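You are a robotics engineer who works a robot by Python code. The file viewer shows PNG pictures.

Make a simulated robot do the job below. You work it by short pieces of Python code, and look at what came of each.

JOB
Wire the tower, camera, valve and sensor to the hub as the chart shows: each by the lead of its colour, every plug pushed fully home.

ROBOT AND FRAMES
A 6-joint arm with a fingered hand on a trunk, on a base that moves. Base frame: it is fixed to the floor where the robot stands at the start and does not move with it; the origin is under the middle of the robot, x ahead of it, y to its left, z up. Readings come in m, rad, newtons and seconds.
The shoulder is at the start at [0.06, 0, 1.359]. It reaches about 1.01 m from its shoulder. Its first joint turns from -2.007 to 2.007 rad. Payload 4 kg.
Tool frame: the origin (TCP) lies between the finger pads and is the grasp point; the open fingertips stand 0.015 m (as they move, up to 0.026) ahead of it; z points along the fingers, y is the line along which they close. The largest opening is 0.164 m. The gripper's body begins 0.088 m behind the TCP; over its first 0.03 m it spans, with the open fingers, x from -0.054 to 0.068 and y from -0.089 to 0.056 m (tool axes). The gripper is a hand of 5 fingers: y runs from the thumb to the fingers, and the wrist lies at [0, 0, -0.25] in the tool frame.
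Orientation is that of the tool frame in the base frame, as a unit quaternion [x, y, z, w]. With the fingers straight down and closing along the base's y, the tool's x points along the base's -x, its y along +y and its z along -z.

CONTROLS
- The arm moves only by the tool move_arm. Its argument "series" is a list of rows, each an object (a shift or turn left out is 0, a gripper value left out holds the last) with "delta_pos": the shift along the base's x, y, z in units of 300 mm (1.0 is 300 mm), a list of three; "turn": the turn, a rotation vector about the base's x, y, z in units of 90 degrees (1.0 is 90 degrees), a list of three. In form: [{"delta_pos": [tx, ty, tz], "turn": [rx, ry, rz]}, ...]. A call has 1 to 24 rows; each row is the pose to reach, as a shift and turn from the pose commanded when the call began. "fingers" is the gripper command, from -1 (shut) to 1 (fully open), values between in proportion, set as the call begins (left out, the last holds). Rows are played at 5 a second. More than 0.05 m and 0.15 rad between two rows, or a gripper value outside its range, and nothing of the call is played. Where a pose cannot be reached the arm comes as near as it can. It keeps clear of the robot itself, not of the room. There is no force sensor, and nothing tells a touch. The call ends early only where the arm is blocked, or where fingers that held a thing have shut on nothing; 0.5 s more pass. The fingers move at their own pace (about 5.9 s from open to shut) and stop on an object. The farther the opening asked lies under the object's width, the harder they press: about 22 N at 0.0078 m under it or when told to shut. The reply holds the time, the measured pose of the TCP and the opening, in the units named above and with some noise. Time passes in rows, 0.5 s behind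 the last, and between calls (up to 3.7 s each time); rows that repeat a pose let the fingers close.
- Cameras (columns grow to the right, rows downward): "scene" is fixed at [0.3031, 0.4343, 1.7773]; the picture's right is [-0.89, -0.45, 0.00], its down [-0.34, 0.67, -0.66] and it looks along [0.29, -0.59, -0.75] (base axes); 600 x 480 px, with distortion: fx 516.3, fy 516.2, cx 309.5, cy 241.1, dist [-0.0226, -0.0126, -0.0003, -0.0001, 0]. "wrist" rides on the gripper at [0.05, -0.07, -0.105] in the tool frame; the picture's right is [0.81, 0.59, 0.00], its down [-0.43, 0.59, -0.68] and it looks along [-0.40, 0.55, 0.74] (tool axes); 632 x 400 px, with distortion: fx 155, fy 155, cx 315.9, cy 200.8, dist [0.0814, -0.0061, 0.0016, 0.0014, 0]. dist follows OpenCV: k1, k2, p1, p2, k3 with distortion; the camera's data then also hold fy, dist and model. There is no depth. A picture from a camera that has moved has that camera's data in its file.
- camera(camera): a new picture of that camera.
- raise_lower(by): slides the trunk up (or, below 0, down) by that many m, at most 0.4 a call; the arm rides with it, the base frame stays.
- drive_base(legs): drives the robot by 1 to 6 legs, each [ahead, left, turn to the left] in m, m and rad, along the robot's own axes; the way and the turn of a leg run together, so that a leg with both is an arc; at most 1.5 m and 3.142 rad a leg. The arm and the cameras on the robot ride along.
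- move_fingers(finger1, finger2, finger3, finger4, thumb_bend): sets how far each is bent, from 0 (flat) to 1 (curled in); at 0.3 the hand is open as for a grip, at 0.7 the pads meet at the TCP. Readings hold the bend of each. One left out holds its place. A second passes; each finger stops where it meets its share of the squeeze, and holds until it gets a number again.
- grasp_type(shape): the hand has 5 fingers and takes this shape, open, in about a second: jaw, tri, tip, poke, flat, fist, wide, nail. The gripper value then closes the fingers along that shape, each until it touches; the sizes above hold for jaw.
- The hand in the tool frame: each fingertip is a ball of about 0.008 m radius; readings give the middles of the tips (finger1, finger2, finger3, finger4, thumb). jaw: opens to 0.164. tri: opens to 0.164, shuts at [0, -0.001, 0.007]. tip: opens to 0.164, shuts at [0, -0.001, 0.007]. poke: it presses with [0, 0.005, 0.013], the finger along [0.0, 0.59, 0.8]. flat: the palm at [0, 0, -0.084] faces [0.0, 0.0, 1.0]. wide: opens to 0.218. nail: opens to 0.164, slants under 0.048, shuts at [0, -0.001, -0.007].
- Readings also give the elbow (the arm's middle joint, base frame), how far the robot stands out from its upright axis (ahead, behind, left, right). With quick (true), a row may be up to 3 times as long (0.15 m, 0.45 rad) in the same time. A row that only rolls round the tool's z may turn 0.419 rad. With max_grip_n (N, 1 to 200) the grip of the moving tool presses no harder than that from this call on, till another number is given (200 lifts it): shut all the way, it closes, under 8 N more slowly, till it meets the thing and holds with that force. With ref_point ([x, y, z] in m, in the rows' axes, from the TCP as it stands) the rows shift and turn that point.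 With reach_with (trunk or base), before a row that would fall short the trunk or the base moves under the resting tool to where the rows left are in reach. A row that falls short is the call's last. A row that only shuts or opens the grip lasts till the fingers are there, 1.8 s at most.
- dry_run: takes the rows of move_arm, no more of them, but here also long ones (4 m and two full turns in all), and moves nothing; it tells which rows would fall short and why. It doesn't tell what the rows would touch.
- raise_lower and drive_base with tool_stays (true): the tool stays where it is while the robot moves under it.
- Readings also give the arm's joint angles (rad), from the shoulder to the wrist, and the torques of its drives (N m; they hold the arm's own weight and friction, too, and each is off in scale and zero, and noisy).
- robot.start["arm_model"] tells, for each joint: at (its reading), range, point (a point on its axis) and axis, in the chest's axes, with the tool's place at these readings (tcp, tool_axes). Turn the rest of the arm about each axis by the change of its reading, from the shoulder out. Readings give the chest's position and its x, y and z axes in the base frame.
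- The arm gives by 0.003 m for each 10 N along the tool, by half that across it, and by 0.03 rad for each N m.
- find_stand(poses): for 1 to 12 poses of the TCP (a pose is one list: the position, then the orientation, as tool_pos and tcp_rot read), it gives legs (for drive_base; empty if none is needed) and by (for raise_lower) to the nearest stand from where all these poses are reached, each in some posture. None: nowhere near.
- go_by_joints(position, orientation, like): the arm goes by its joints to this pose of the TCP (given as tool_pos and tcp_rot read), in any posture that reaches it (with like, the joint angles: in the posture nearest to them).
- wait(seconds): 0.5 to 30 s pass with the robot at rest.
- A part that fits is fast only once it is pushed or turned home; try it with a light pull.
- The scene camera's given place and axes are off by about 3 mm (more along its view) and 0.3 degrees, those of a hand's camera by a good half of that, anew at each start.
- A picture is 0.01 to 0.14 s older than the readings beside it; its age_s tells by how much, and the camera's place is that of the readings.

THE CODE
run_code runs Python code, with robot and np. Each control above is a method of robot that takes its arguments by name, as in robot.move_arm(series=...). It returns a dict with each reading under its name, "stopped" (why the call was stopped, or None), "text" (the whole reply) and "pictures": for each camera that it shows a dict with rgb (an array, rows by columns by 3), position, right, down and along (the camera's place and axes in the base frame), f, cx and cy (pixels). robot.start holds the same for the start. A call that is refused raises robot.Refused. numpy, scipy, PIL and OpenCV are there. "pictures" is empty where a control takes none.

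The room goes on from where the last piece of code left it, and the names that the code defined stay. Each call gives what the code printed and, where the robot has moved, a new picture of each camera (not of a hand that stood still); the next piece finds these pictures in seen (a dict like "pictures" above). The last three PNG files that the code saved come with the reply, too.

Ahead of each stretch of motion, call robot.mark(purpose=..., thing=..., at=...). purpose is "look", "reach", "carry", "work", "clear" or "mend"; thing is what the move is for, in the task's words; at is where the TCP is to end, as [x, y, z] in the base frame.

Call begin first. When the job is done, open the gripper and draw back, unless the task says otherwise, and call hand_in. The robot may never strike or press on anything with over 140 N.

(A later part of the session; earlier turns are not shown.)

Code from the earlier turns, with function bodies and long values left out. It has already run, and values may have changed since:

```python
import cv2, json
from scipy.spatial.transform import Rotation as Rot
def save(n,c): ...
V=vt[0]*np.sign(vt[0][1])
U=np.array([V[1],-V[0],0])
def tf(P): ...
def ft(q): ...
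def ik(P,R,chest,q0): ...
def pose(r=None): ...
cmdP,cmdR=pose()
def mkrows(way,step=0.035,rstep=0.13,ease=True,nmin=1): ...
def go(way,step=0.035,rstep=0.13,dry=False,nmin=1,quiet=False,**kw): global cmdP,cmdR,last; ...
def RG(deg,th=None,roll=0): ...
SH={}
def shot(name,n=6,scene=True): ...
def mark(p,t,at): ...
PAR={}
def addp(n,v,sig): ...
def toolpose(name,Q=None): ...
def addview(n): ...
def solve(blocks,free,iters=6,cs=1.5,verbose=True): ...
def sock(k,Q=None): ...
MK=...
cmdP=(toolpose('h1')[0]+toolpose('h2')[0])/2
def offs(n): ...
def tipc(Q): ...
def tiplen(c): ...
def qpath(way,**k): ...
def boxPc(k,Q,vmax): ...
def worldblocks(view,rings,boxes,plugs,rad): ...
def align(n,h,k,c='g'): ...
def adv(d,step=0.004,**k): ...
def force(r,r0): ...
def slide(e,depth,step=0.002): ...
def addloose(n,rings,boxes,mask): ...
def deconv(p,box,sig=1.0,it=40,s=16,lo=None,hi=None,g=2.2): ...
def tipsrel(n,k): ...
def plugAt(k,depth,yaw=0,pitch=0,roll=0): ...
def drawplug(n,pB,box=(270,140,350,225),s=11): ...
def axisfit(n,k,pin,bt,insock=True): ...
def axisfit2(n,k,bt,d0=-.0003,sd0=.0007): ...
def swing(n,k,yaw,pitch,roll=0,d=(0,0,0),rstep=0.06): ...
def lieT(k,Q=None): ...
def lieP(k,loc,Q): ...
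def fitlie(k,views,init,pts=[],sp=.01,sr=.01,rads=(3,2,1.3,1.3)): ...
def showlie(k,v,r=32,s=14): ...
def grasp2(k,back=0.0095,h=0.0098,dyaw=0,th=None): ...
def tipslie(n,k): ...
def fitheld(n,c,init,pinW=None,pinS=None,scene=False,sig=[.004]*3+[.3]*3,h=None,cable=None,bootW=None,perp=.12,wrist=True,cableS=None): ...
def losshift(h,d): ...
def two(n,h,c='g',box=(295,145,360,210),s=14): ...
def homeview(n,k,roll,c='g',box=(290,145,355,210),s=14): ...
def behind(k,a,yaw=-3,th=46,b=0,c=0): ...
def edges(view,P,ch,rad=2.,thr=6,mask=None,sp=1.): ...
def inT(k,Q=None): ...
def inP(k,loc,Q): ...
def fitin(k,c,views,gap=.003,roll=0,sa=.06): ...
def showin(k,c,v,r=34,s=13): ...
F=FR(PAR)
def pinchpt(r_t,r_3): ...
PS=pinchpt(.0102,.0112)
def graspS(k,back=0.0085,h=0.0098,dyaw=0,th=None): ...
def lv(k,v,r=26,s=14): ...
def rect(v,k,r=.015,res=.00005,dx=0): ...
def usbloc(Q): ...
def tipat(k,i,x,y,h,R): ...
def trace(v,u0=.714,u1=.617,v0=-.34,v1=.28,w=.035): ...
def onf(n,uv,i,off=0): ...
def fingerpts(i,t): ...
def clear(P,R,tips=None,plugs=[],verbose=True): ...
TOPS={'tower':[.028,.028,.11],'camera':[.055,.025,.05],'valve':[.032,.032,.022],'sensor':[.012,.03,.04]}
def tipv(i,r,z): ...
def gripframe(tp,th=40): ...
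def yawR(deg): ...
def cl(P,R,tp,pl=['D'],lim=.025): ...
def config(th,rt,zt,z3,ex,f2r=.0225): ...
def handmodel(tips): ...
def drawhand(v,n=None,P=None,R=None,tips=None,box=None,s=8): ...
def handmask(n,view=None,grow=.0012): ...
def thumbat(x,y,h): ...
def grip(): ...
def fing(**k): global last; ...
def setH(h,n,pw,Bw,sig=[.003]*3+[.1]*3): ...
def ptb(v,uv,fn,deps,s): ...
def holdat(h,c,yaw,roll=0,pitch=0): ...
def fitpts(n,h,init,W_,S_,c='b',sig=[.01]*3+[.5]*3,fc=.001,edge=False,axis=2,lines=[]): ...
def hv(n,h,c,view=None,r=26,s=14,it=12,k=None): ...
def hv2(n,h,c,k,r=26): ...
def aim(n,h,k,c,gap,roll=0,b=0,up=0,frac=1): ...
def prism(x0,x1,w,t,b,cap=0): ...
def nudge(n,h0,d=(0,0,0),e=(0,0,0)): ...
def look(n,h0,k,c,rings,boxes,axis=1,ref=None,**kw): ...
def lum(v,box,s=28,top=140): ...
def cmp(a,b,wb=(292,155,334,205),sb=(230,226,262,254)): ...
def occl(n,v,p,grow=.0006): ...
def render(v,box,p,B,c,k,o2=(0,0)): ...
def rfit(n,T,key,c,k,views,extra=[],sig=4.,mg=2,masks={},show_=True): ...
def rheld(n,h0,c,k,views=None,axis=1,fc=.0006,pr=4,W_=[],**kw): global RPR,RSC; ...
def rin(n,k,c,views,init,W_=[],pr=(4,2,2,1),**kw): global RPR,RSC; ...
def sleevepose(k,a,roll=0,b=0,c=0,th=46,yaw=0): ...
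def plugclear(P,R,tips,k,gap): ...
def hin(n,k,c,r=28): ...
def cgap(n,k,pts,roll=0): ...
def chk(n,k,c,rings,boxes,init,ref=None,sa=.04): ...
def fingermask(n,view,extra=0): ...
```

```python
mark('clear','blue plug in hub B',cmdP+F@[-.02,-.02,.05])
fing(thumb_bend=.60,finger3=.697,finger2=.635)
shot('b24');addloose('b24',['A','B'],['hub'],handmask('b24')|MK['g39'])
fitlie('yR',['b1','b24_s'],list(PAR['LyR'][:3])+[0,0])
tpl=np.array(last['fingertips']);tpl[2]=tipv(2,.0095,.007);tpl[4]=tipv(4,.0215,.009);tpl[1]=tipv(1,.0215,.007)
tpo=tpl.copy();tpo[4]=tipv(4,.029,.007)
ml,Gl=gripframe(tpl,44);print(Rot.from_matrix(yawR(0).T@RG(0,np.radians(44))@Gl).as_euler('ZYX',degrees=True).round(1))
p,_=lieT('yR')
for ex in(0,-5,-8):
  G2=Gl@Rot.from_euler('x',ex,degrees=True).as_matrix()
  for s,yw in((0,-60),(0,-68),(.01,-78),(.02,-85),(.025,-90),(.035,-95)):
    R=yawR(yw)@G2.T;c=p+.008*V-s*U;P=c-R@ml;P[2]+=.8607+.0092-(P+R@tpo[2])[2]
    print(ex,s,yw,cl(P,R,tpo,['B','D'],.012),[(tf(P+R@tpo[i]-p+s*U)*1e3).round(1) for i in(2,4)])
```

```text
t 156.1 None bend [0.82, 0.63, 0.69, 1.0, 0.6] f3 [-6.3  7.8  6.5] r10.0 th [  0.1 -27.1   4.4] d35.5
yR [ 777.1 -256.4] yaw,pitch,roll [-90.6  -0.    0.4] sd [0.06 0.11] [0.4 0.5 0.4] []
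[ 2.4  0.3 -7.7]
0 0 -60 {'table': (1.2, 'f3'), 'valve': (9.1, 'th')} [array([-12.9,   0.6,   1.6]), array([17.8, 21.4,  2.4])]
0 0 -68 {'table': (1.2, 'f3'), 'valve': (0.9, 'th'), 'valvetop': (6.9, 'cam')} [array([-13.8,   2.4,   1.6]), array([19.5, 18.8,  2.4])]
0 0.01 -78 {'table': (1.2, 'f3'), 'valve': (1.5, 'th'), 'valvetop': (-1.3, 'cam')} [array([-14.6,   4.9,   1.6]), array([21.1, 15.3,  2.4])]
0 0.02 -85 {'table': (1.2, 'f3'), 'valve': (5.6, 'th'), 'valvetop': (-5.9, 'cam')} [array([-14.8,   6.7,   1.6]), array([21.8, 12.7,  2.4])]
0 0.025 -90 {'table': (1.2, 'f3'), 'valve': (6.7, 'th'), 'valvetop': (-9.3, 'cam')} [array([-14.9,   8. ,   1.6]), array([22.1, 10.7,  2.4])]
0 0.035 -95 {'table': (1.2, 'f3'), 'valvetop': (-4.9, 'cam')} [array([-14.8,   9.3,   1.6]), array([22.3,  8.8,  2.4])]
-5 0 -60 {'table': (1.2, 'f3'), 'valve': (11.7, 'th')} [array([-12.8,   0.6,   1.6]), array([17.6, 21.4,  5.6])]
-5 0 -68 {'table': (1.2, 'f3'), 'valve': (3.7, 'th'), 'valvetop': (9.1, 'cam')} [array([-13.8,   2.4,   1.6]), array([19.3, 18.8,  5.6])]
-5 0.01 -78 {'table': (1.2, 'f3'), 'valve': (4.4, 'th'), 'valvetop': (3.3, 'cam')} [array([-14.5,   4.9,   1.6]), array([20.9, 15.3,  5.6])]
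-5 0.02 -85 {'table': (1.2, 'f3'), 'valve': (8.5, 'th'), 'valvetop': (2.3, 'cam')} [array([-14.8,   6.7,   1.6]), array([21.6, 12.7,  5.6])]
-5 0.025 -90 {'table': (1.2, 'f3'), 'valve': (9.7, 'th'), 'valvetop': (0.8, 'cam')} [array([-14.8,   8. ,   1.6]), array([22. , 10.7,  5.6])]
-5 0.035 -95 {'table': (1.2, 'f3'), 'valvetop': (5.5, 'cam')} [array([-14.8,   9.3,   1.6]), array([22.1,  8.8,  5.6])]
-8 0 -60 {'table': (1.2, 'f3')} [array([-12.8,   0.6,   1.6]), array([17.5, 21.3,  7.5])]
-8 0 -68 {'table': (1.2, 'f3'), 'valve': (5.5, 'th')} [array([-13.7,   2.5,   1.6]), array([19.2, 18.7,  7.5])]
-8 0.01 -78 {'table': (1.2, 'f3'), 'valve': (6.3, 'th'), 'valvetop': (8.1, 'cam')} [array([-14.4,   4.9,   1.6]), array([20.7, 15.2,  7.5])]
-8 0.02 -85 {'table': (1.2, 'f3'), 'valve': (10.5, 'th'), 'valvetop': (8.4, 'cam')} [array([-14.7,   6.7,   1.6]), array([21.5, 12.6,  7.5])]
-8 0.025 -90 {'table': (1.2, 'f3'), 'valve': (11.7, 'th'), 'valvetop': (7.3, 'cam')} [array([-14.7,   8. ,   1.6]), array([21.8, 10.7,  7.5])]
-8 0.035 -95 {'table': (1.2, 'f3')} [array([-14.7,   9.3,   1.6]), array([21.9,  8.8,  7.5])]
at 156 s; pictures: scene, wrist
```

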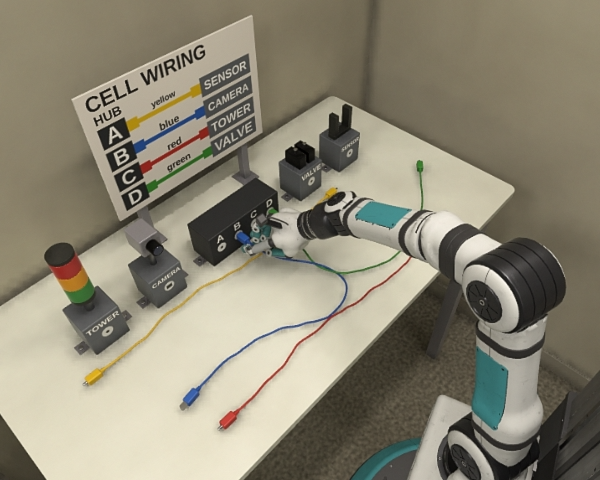

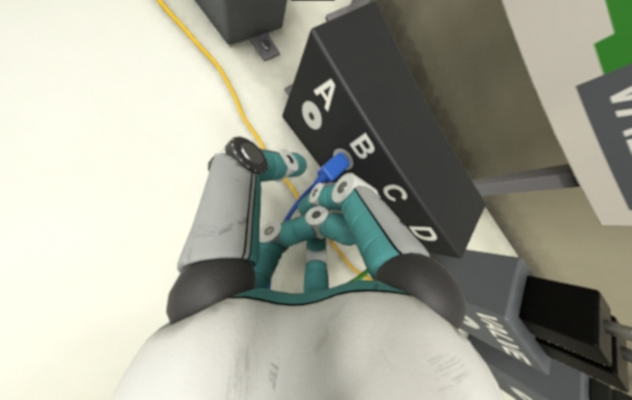

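```python
G2=Gl@Rot.from_euler('x',-5,degrees=True).as_matrix()
def ypose(s,yw,xb,h,G_=None):
    R=yawR(yw)@(G2 if G_ is None else G_).T;mid=(tpo[2]+tpo[4])/2;P=p+xb*V-s*U-R@mid;P[2]+=.8607+h-(P+R@tpo[2])[2];return P,R
Ph,Rh=ypose(.003,-66,.006,.032)
way=[(cmdP+F@[-.006,-.008,.022],RG(-3,np.radians(45),.5),.012),(ft([.735,-.07,.985]),RG(-20,np.radians(44),.35)),(Ph+[0,0,.03]-.012*U+.03*V,RG(-60,np.radians(44),.23)),(Ph,Rh,.015)]
def pathcl(way,tips,pl=['B','D'],**k):
    P_,R_=mkrows(way,**k);res={}
    for i in range(len(P_)):
        for kk,v in cl(P_[i],R_[i].as_matrix(),tips,pl,.02).items():
            if kk not in res or v[0]<res[kk][0]: res[kk]=v+(i,)
    print(res);qpath(way,**k)
pathcl(way,tpo)
mark('reach','right yellow plug',ypose(.02,-80,.008,.0092)[0])
go(way,quiet=True);grip()
shot('y1');addloose('y1',['valve','sensor'],['valve','sensor'],handmask('y1')|MK['g39']);print(PAR['Ty1']*1e3)
MK['y1']=fingermask('y1','y1');fitlie('yR',['y1'],list(PAR['LyR'][:3])+[0,0]);tipslie('y1','yR');save('/tmp/a.png',lv('yR','y1'));save('/tmp/b.png',drawhand('y1_s','y1',box=(270,115,410,235),s=7))
```

```text
{'plugB': (-2.4, 'f3', 0), 'valve': (11.3, 'th', 13)}
14 rows min [ 0.55 -0.05  0.    1.69 -0.85  0.4   0.32] max [0.6  0.34 0.   1.98 1.21 0.62 2.82] maxstep 0.31 err 0.0
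 rows 14 err mm uvz [ 0.1  0.3 -0.1] mrad [-1.9  2.5  1. ]
bend [0.82, 0.63, 0.69, 1.0, 0.6] f3 [-6.3  7.8  6.5] r10.0 th [  0.  -28.4   6.3] d36.7
[ 0.31434792 -0.25195726  0.08937982  0.47552854 -2.90624776 -0.16079091]
yR [ 778.1 -254.7] yaw,pitch,roll [-90.8   0.    0.1] sd [0.13 0.22] [0.8 0.6 0.6] []
tips in plug f1,f2,f3,th [[-11.7, -26.0, 33.6], [21.2, -20.3, 37.6], [3.8, -20.1, 24.3], [-13.5, 11.9, 28.9]]
at 159 s; pictures: scene, wrist, a.png, b.png
```

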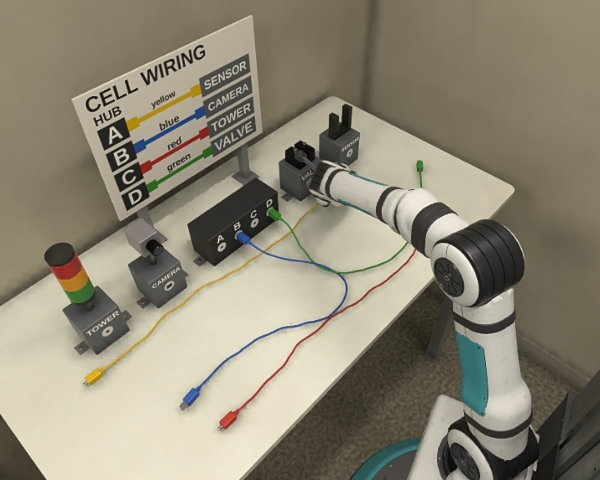

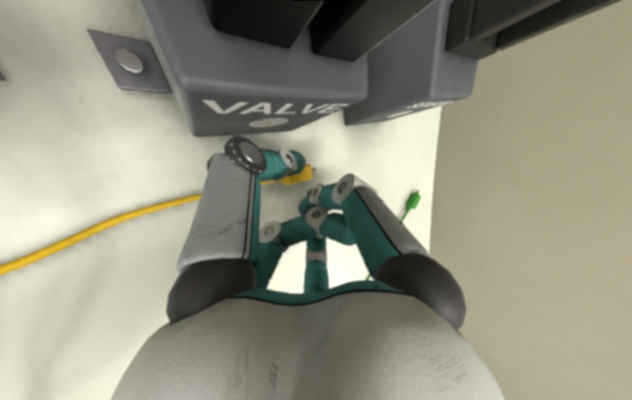

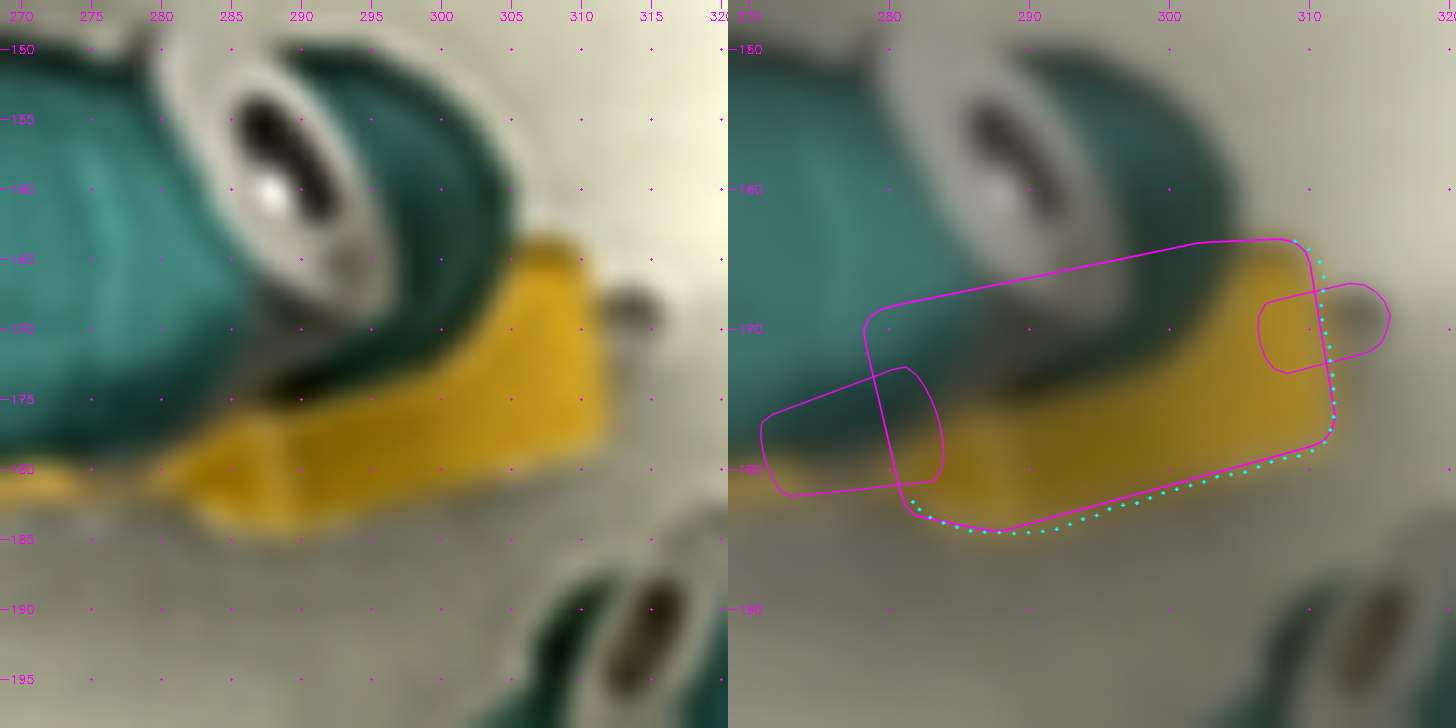

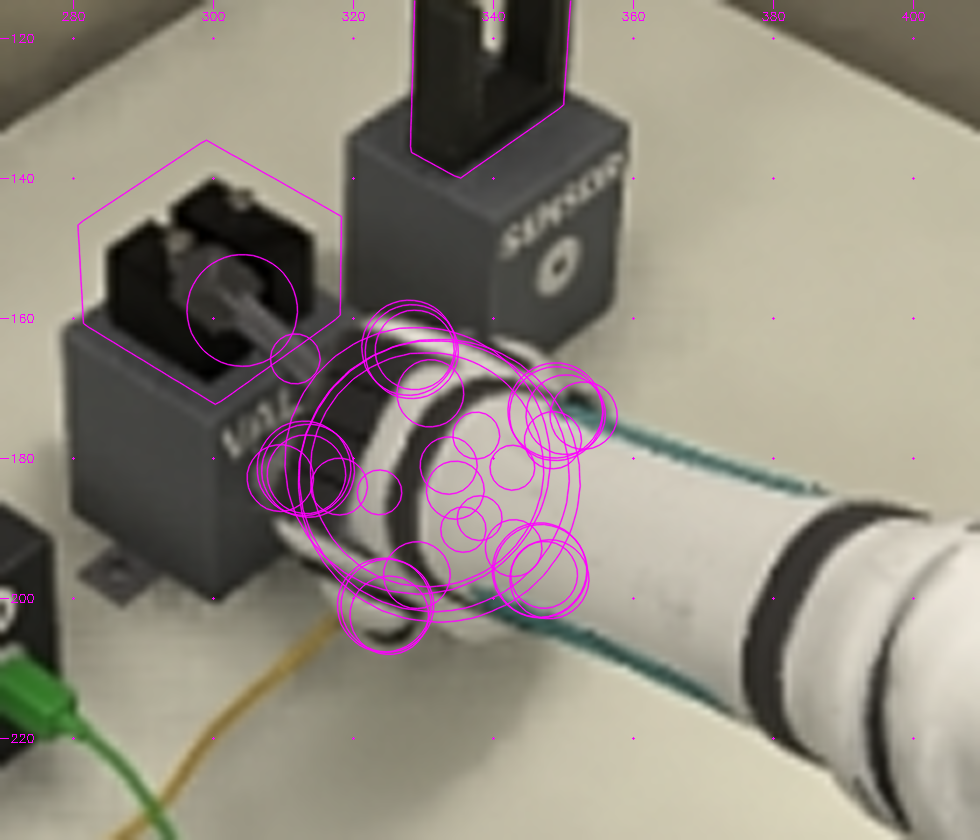

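```python
def handmodel(tips):
    M={n:fingerpts(i,np.array(tips[i])) for i,n in enumerate(['f1','f2','f3','f4','th'])}
    M['palm']=np.array([[0,0,z,r] for z,r in((-.13,.045),(-.16,.042),(-.2,.035),(-.25,.04))]);M['cam']=np.array([[.057,-.08,-.119,.016],[.035,-.05,-.135,.008]]);return M
TOPS['valve']=[.027,.027,.021]
p,_=lieT('yR');off=offs('y1');tpo=np.array(last['fingertips'])
way=[ypose(.001,-66,.0045,.022)+(.008,),ypose(.0007,-66,.0045,.0095)+(.004,),ypose(.010,-73,.006,.0092)+(.005,),ypose(.020,-80,.0075,.0092,Gl@Rot.from_euler('x',-3,degrees=True).as_matrix())+(.005,)]
pathcl(way,tpo);way=[(w[0]-off,)+w[1:] for w in way]
go(way,quiet=True,rstep=.06);grip()
shot('y2');addloose('y2',[],['valve','sensor'],handmask('y2')|MK['g39']);print(PAR['Ty2']*1e3,force(last,SH['y1']['r']))
MK['y2']=fingermask('y2','y2');L=PAR['LyR'].copy();fitlie('yR',['y2'],[L[0]-.0175,L[1],L[2],0,0],rads=(4,3,2,1.3));tipslie('y2','yR');save('/tmp/a.png',lv('yR','y2'))
```

```text
{'table': (1.5, 'f3', 6), 'valve': (6.5, 'th', 4), 'valvetop': (11.7, 'cam', 8)}
9 rows min [ 0.54  0.35  0.    1.61 -0.92  0.59  2.83] max [ 0.59  0.42  0.    1.7  -0.86  0.85  3.  ] maxstep 0.08 err 0.0109
 rows 9 err mm uvz [ 7.8 -0.6  0.1] mrad [  4.7 -18.1  82.3]
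bend [0.82, 0.63, 0.69, 1.0, 0.6] f3 [-6.3  7.8  6.5] r10.0 th [  0.  -28.4   6.3] d36.7
[-0.14532774 -0.65537281  0.70329683 -0.28634726  0.15280766  0.43394255] [-1.2  0.8  0.5]
yR [ 760.6 -254.9] yaw,pitch,roll [-87.  -0.   0.] sd [0.15 0.28] [1.  0.6 0.6] []
tips in plug f1,f2,f3,th [[-18.5, -14.4, 11.7], [15.0, -16.2, 15.5], [-2.0, -12.4, 2.3], [-11.7, 22.8, 6.4]]
at 161 s; pictures: scene, wrist, a.png
```

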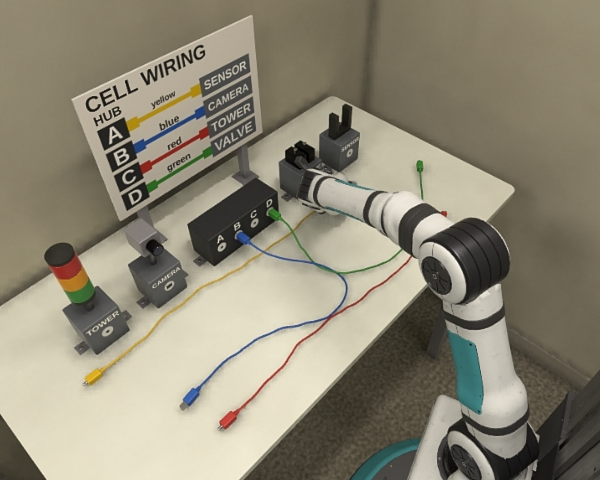

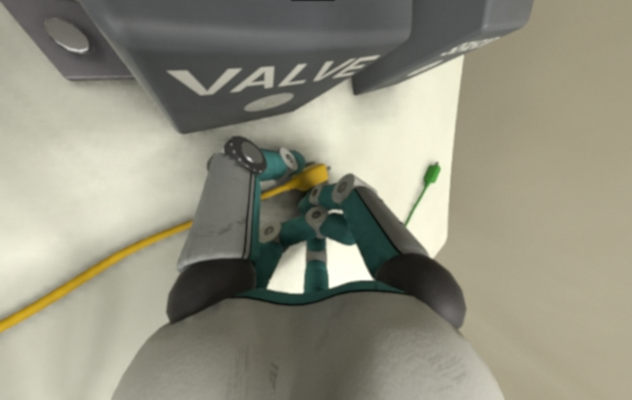

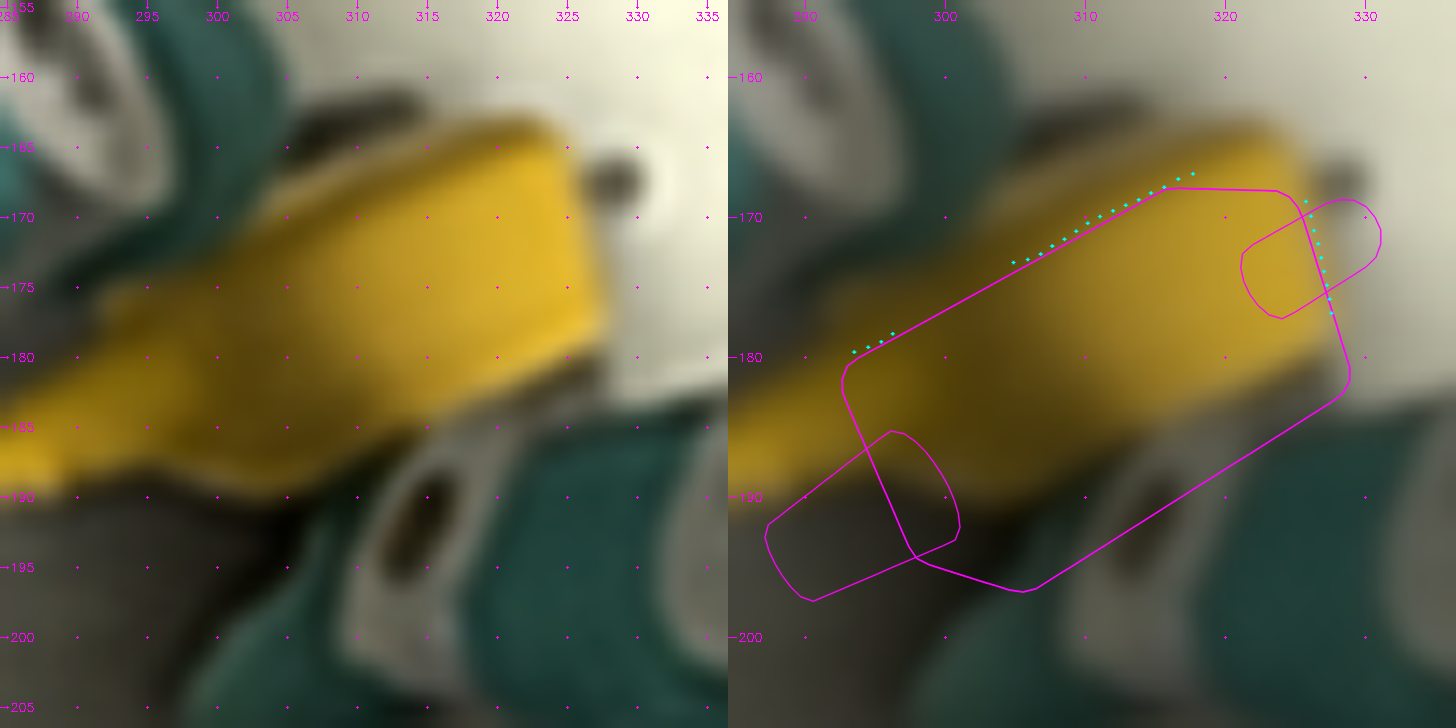

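```python
print(last['text'][-700:]);print({k:v for k,v in last.items() if k not in('pictures','text','fingertips')})
fitlie('yR',['y2'],[L[0]-.012,L[1],L[2],0,0],pts=[('y2',(328.3,168.3),.02225,.5)]);tipslie('y2','yR');save('/tmp/a.png',lv('yR','y2'))
T,R=pose()
cp,cr=cmdP.copy(),cmdR.copy();cmdP,cmdR=Ph,Rh;P_,R_=mkrows(way,rstep=.06);cmdP,cmdR=cp,cr
for i in range(4,len(P_)): print(i,(tf(T-P_[i])*1e3).round(1),(Rot.from_matrix(R@R_[i].as_matrix().T).as_rotvec()*1e3).round(1))
print(robot.dry_run(series=[{'delta_pos':[0,0,0]}])['text']);print([(T+R@np.array(t)).round(4) for t in last['fingertips']])
```

```text
179, 0.0072], [-0.0063, 0.0078, 0.0065], [0.0201, 0.0068, -0.0466], [0.0, -0.0284, 0.0063]]
joint angles: [0.548, 0.387, 0.0, 1.672, -0.918, 0.749, 3.019]
joint torques: [0.08, -18.37, 0.71, -10.31, -0.67, 0.0, 0.06]
elbow: [0.3087, -0.0779, 1.2112]
out of reach, approached as far as the arm can: row 8 (row 8: joint 6 at its end (1 is at the shoulder); short by 0.005 m and 0.052 rad)
joints allow a turn about the tool's z of: [0.0, -5.934]
trunk travel left (down, up): [-0.427, 0.563]
robot x, y, heading: [0.1021, 0.0085, 0.002]
stands out: [0.641, 0.31, 0.308, 0.489]
chest position: [0.1053, 0.0098, 0.9011]
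chest axes: [[1.0, -0.0017, -0.0014], [0.0017, 1.0, 0.0002], [0.0014, -0.0002, 1.0]]
{'stopped': None, 'time': 161.1, 'tool_pos': [0.6566, -0.4487, 0.8788], 'tcp_rot': [0.705, -0.598, 0.285, 0.252], 'gripper_width': 0.0235, 'shape': 'fingers', 'bend': [0.82, 0.63, 0.69, 1.0, 0.6], 'joint angles': [0.548, 0.387, 0.0, 1.672, -0.918, 0.749, 3.019], 'joint torques': [0.08, -18.37, 0.71, -10.31, -0.67, 0.0, 0.06], 'elbow': [0.3087, -0.0779, 1.2112], 'out of reach, approached as far as the arm can': 'row 8 (row 8: joint 6 at its end (1 is at the shoulder); short by 0.005 m and 0.052 rad)', "joints allow a turn about the tool's z of": [0.0, -5.934], 'trunk travel left (down, up)': [-0.427, 0.563], 'robot x, y, heading': [0.1021, 0.0085, 0.002], 'stands out': [0.641, 0.31, 0.308, 0.489], 'chest position': [0.1053, 0.0098, 0.9011], 'chest axes': [[1.0, -0.0017, -0.0014], [0.0017, 1.0, 0.0002], [0.0014, -0.0002, 1.0]]}
yR [ 766.  -254.9] yaw,pitch,roll [-95.2   0.    0.1] sd [0.15 0.19] [0.8 0.6 0.6] [[-0.9, 1.9]]
tips in plug f1,f2,f3,th [[-15.8, -22.4, 11.7], [17.6, -19.3, 15.6], [0.2, -18.0, 2.3], [-14.4, 15.4, 6.4]]
4 [-11.    4.6  -0.4] [   5.1   17.4 -134.9]
5 [-5.2  3.  -0.2] [  5.6  17.2 -71.4]
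6 [ 0.3  1.5 -0.1] [ 5.6  8.3 -9.2]
7 [5.3 0.1 0. ] [ 5.  -9.3 51.8]
8 [ 7.8 -0.6  0.1] [  4.7 -18.1  82.3]
every row is in reach
fingertips at the last pose, as now bent (base frame): [[0.65, -0.435, 0.88], [0.64, -0.467, 0.884], [0.648, -0.452, 0.87], [0.647, -0.433, 0.927], [0.684, -0.45, 0.874]]
[array([ 0.6505, -0.4336,  0.8793]), array([ 0.6412, -0.4657,  0.8832]), array([ 0.6488, -0.45  ,  0.8699]), array([ 0.6476, -0.4314,  0.9261]), array([ 0.6853, -0.4486,  0.8739])]
at 161 s; pictures: scene, wrist, a.png
```

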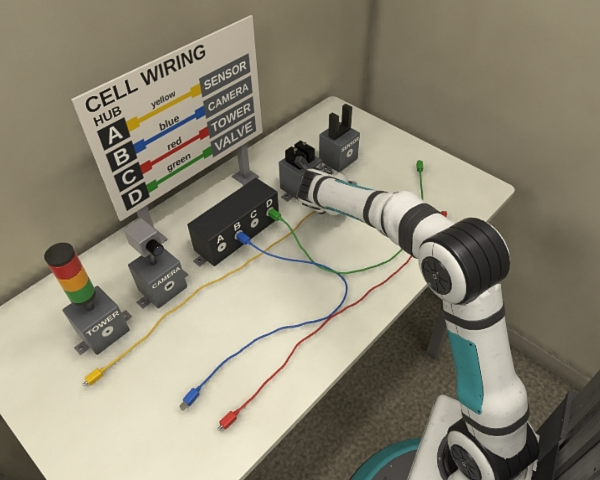

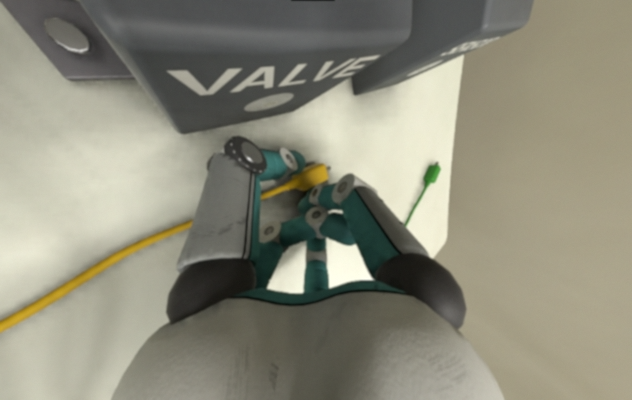

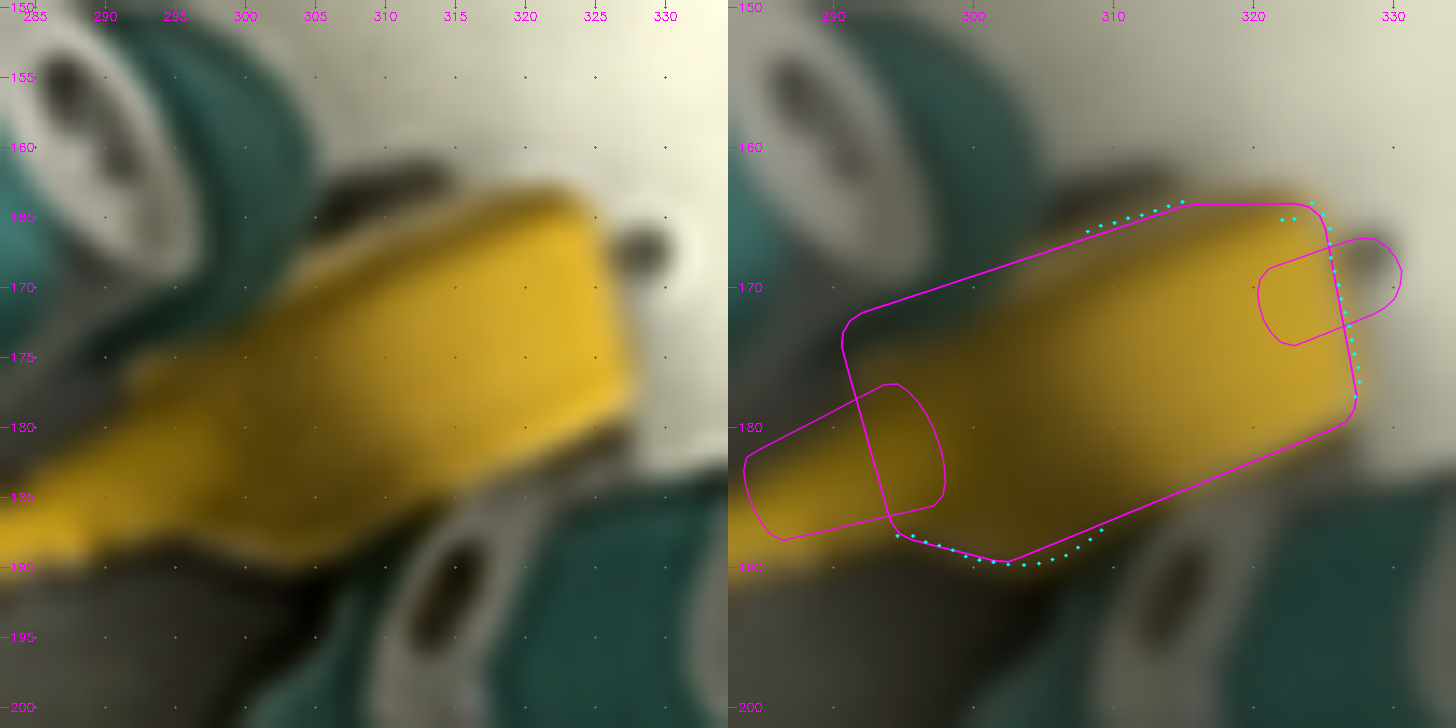

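```python
cmdP=T+np.array([-.0007,-.0012,0]);cmdR=R.copy()
PAR['LyR'][:3]=[.7657,-.2552,np.radians(-92.5)];p,_=lieT('yR');tipslie('y2','yR')
for th in(44,38):
  Gt=gripframe(tpl,th)[1]
  for ex in(0,3):
    for s,yw in((.005,-76),(.010,-80),(.015,-84)):
        P,R=ypose(s,yw,.0065,.0097,Gt@Rot.from_euler('x',ex,degrees=True).as_matrix());q,e=ik(P,R,np.array(last['chest position']),last['joint angles'])
        print(th,ex,s,yw,'q7 %.2f e %.4f'%(q[6],e),cl(P,R,tpo,[],.015),[(tf(P+R@tpo[i]-p+s*U)*1e3).round(1).tolist() for i in(2,4)])
```

```text
tips in plug f1,f2,f3,th [[-17.1, -21.3, 11.7], [16.4, -19.8, 15.6], [-0.9, -17.7, 2.3], [-13.9, 16.4, 6.4]]
44 0 0.005 -76 q7 2.98 e 0.0000 {'table': (2.0, 'f3'), 'valve': (12.0, 'th'), 'valvetop': (11.3, 'cam')} [[-17.5, 0.9, 2.1], [17.5, 12.1, 3.6]]
44 0 0.01 -80 q7 3.00 e 0.0037 {'table': (2.0, 'f3'), 'valve': (13.6, 'th'), 'valvetop': (7.9, 'cam')} [[-17.8, 2.2, 2.1], [17.8, 10.8, 3.6]]
44 0 0.015 -84 q7 3.00 e 0.0115 {'table': (2.0, 'f3'), 'valvetop': (4.7, 'cam')} [[-18.1, 3.4, 2.1], [18.1, 9.6, 3.6]]
44 3 0.005 -76 q7 2.93 e 0.0000 {'table': (1.3, 'th'), 'valve': (10.4, 'th'), 'valvetop': (9.9, 'cam')} [[-17.5, 0.9, 2.1], [17.5, 12.1, 1.7]]
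44 3 0.01 -80 q7 2.98 e 0.0000 {'table': (1.3, 'th'), 'valve': (12.0, 'th'), 'valvetop': (5.6, 'cam')} [[-17.9, 2.2, 2.1], [17.9, 10.8, 1.7]]
44 3 0.015 -84 q7 3.00 e 0.0039 {'table': (1.3, 'th'), 'valve': (13.8, 'th'), 'valvetop': (1.2, 'cam')} [[-18.1, 3.4, 2.1], [18.1, 9.6, 1.7]]
38 0 0.005 -76 q7 2.81 e 0.0000 {'table': (2.0, 'f3'), 'valve': (11.1, 'th'), 'valvetop': (1.7, 'cam')} [[-17.5, 1.0, 2.1], [17.5, 12.0, 3.8]]
38 0 0.01 -80 q7 2.88 e 0.0000 {'table': (2.0, 'f3'), 'valve': (13.0, 'th'), 'valvetop': (0.1, 'cam')} [[-17.9, 2.3, 2.1], [17.9, 10.7, 3.8]]
38 0 0.015 -84 q7 2.94 e 0.0000 {'table': (2.0, 'f3'), 'valve': (15.0, 'th'), 'valvetop': (-0.2, 'cam')} [[-18.1, 3.5, 2.1], [18.1, 9.5, 3.8]]
38 3 0.005 -76 q7 2.78 e 0.0000 {'table': (1.5, 'th'), 'valve': (9.4, 'th'), 'valvetop': (-2.4, 'cam')} [[-17.5, 1.0, 2.1], [17.5, 12.0, 1.9]]
38 3 0.01 -80 q7 2.84 e 0.0000 {'table': (1.5, 'th'), 'valve': (11.2, 'th'), 'valvetop': (-6.0, 'cam')} [[-17.9, 2.3, 2.1], [17.9, 10.7, 1.9]]
38 3 0.015 -84 q7 2.90 e 0.0000 {'table': (1.5, 'th'), 'valve': (13.2, 'th'), 'valvetop': (-8.1, 'cam')} [[-18.1, 3.5, 2.1], [18.1, 9.5, 1.9]]
at 161 s; pictures: none, as the robot has not moved
```

```python
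def go2(way,tips=None,pl=['B','D'],**k):
    kk={a:b for a,b in k.items() if a in('step','rstep')}
    if tips is not None: pathcl(way,tips,pl,**kk)
    assert qpath(way,**kk)<.0005,'unreachable'
    r=go(way,quiet=True,**k)
    if any('out of reach' in q for q in r): print('SHORT',r['text'])
    return r
P,R=ypose(.010,-79,.0055,.0097,Gl@Rot.from_euler('x',2,degrees=True).as_matrix())
go2([(P-offs('y2')*.3,R)],step=.005,rstep=.06)
shot('y3');addloose('y3',[],['valve','sensor'],handmask('y3')|MK['g39']);print(force(last,SH['y1']['r']))
MK['y3']=fingermask('y3','y3');L=PAR['LyR'].copy();fitlie('yR',['y3'],[L[0]-.008,L[1],L[2],0,0],rads=(2,1.5,1.3));tipslie('y3','yR');save('/tmp/a.png',lv('yR','y3'))
```

```text
3 rows min [ 0.53  0.41  0.    1.6  -0.91  0.8   2.98] max [ 0.54  0.44  0.    1.64 -0.9   0.9   3.  ] maxstep 0.05 err 0.0005
 rows 3 err mm uvz [0.4 1.  0.8] mrad [-2.5  3.6 -6. ]
[-2.3  1.3  2.1]
yR [ 756.8 -254.3] yaw,pitch,roll [-98.3   0.1  -0. ] sd [0.16 0.2 ] [0.8 0.6 0.6] []
tips in plug f1,f2,f3,th [[-14.5, -21.8, 11.8], [18.6, -18.9, 16.8], [1.9, -18.6, 2.7], [-12.2, 15.4, 2.9]]
at 162 s; pictures: scene, wrist, a.png
```

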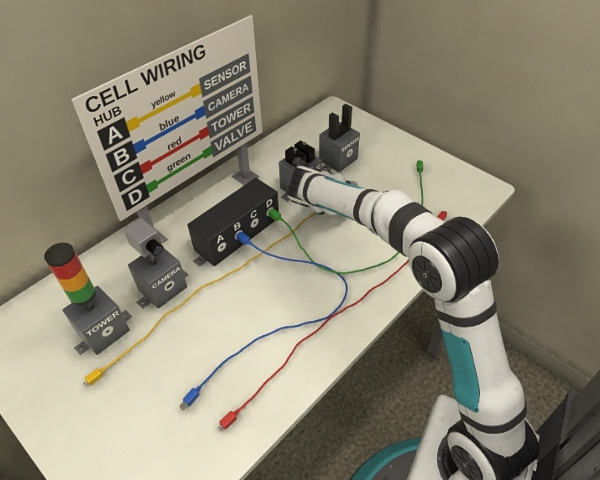

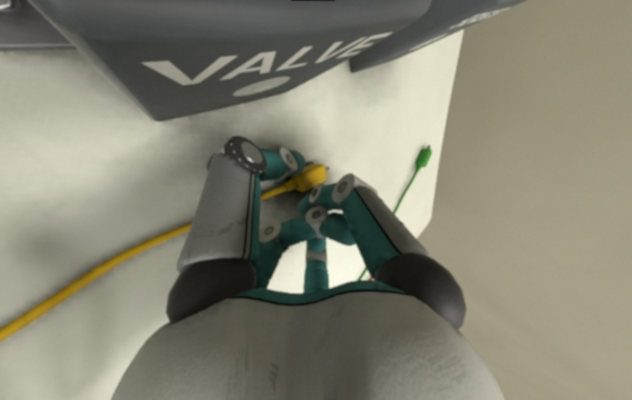

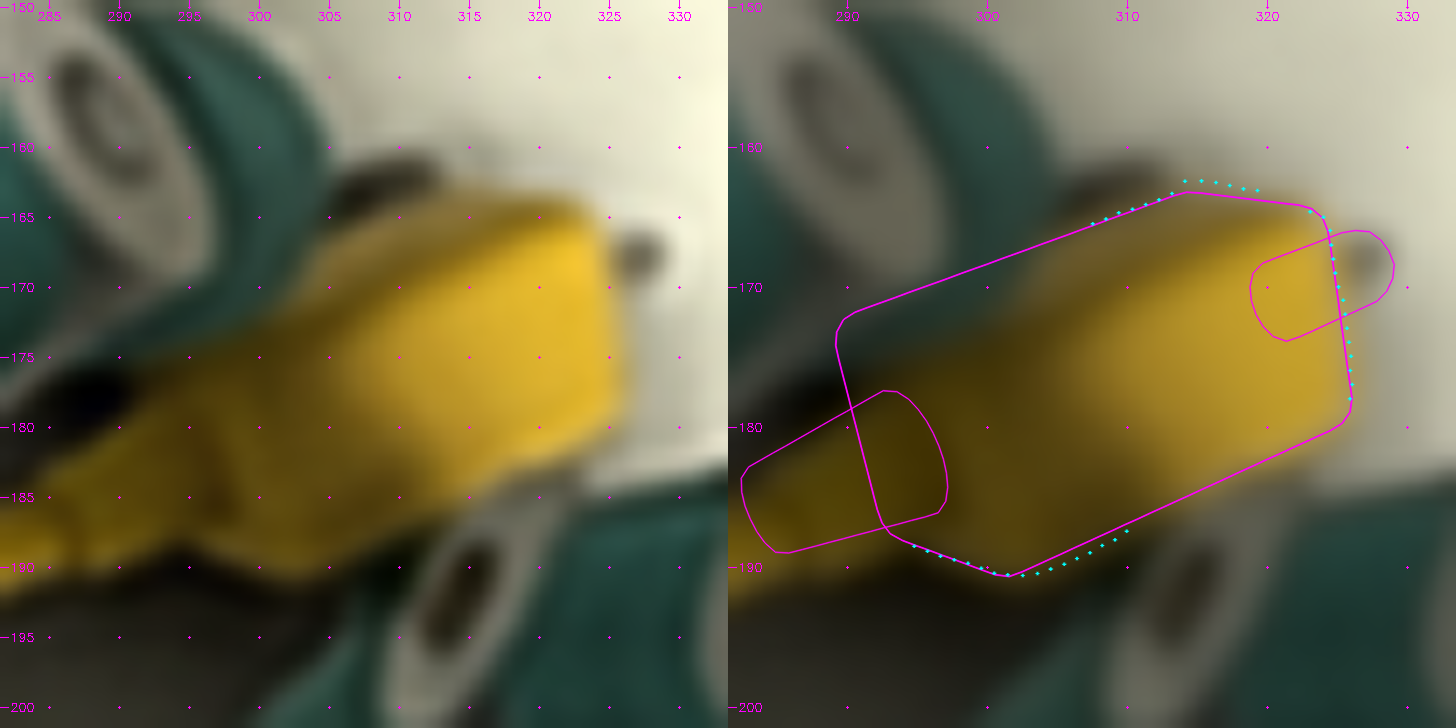

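```python
fing(thumb_bend=.72)
shot('y4');addview('y4');PAR['Ty4']=PAR['Ty3'].copy();print(force(last,SH['y3']['r']))
MK['y4']=fingermask('y4','y4');L=PAR['LyR'].copy();fitlie('yR',['y4'],[L[0]-.003,L[1],L[2]+.1,0,0],rads=(3,2,1.5,1.3),sr=.1);tipslie('y4','yR');save('/tmp/a.png',lv('yR','y4'))
```

```text
t 163.4 None bend [0.82, 0.63, 0.64, 1.0, 0.72] f3 [-7.9 14.8 10. ] r16.8 th [  0.2 -10.2   8.4] d26.3
[-1.2 -0.6 -3.3]
yR [ 753.2 -252.3] yaw,pitch,roll [-69.3  -0.   -0.8] sd [19.12  5.91] [16.2  0.6  5.7] []
tips in plug f1,f2,f3,th [[-20.1, -11.7, 12.1], [9.8, -24.7, 16.7], [-3.3, -23.5, -0.1], [1.1, 2.1, 4.0]]
at 163 s; pictures: scene, wrist, a.png
```

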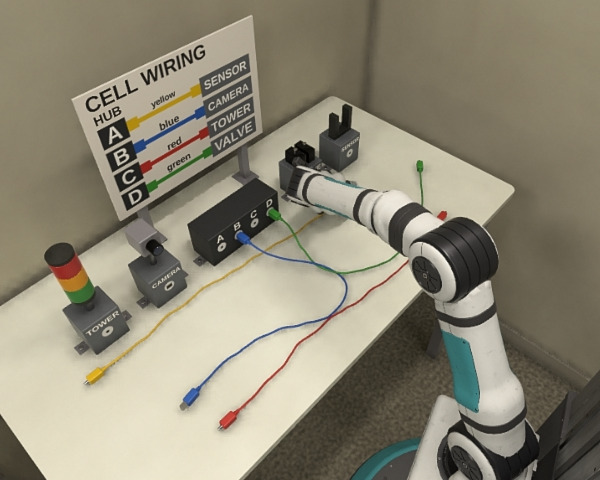

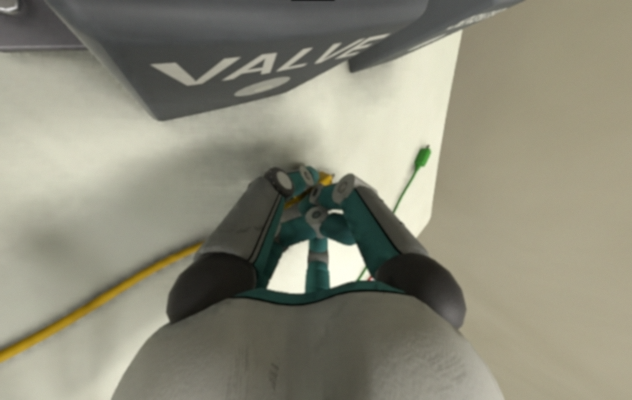

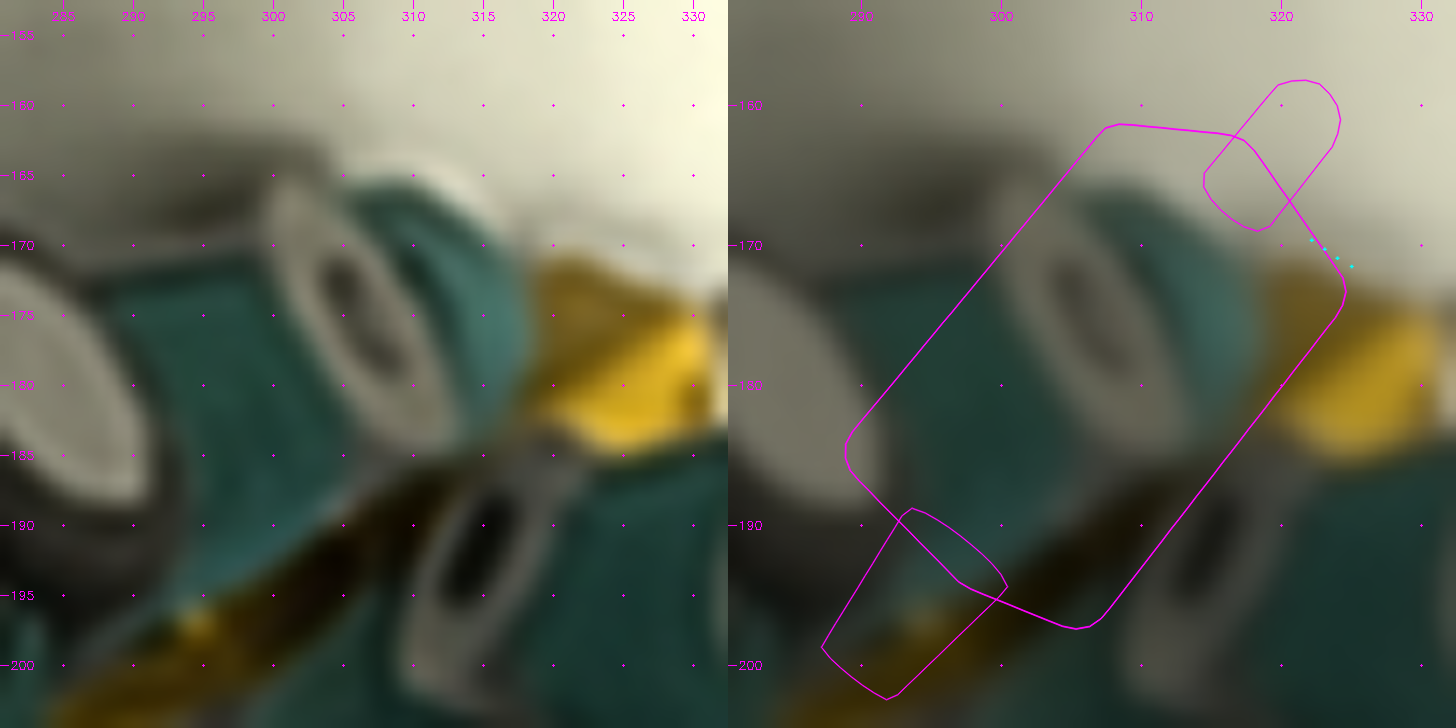

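```python
save('/tmp/a.png',cv2.resize(SH['y4_s']['rgb'],None,fx=2,fy=2,interpolation=cv2.INTER_CUBIC))
save('/tmp/b.png',cv2.resize(SH['y4']['rgb'],None,fx=2,fy=2,interpolation=cv2.INTER_CUBIC))
save('/tmp/c.png',deconv(SH['y4'],(280,155,345,215),s=16,it=15))
```

```text
at 163 s; pictures: a.png, b.png, c.png
```

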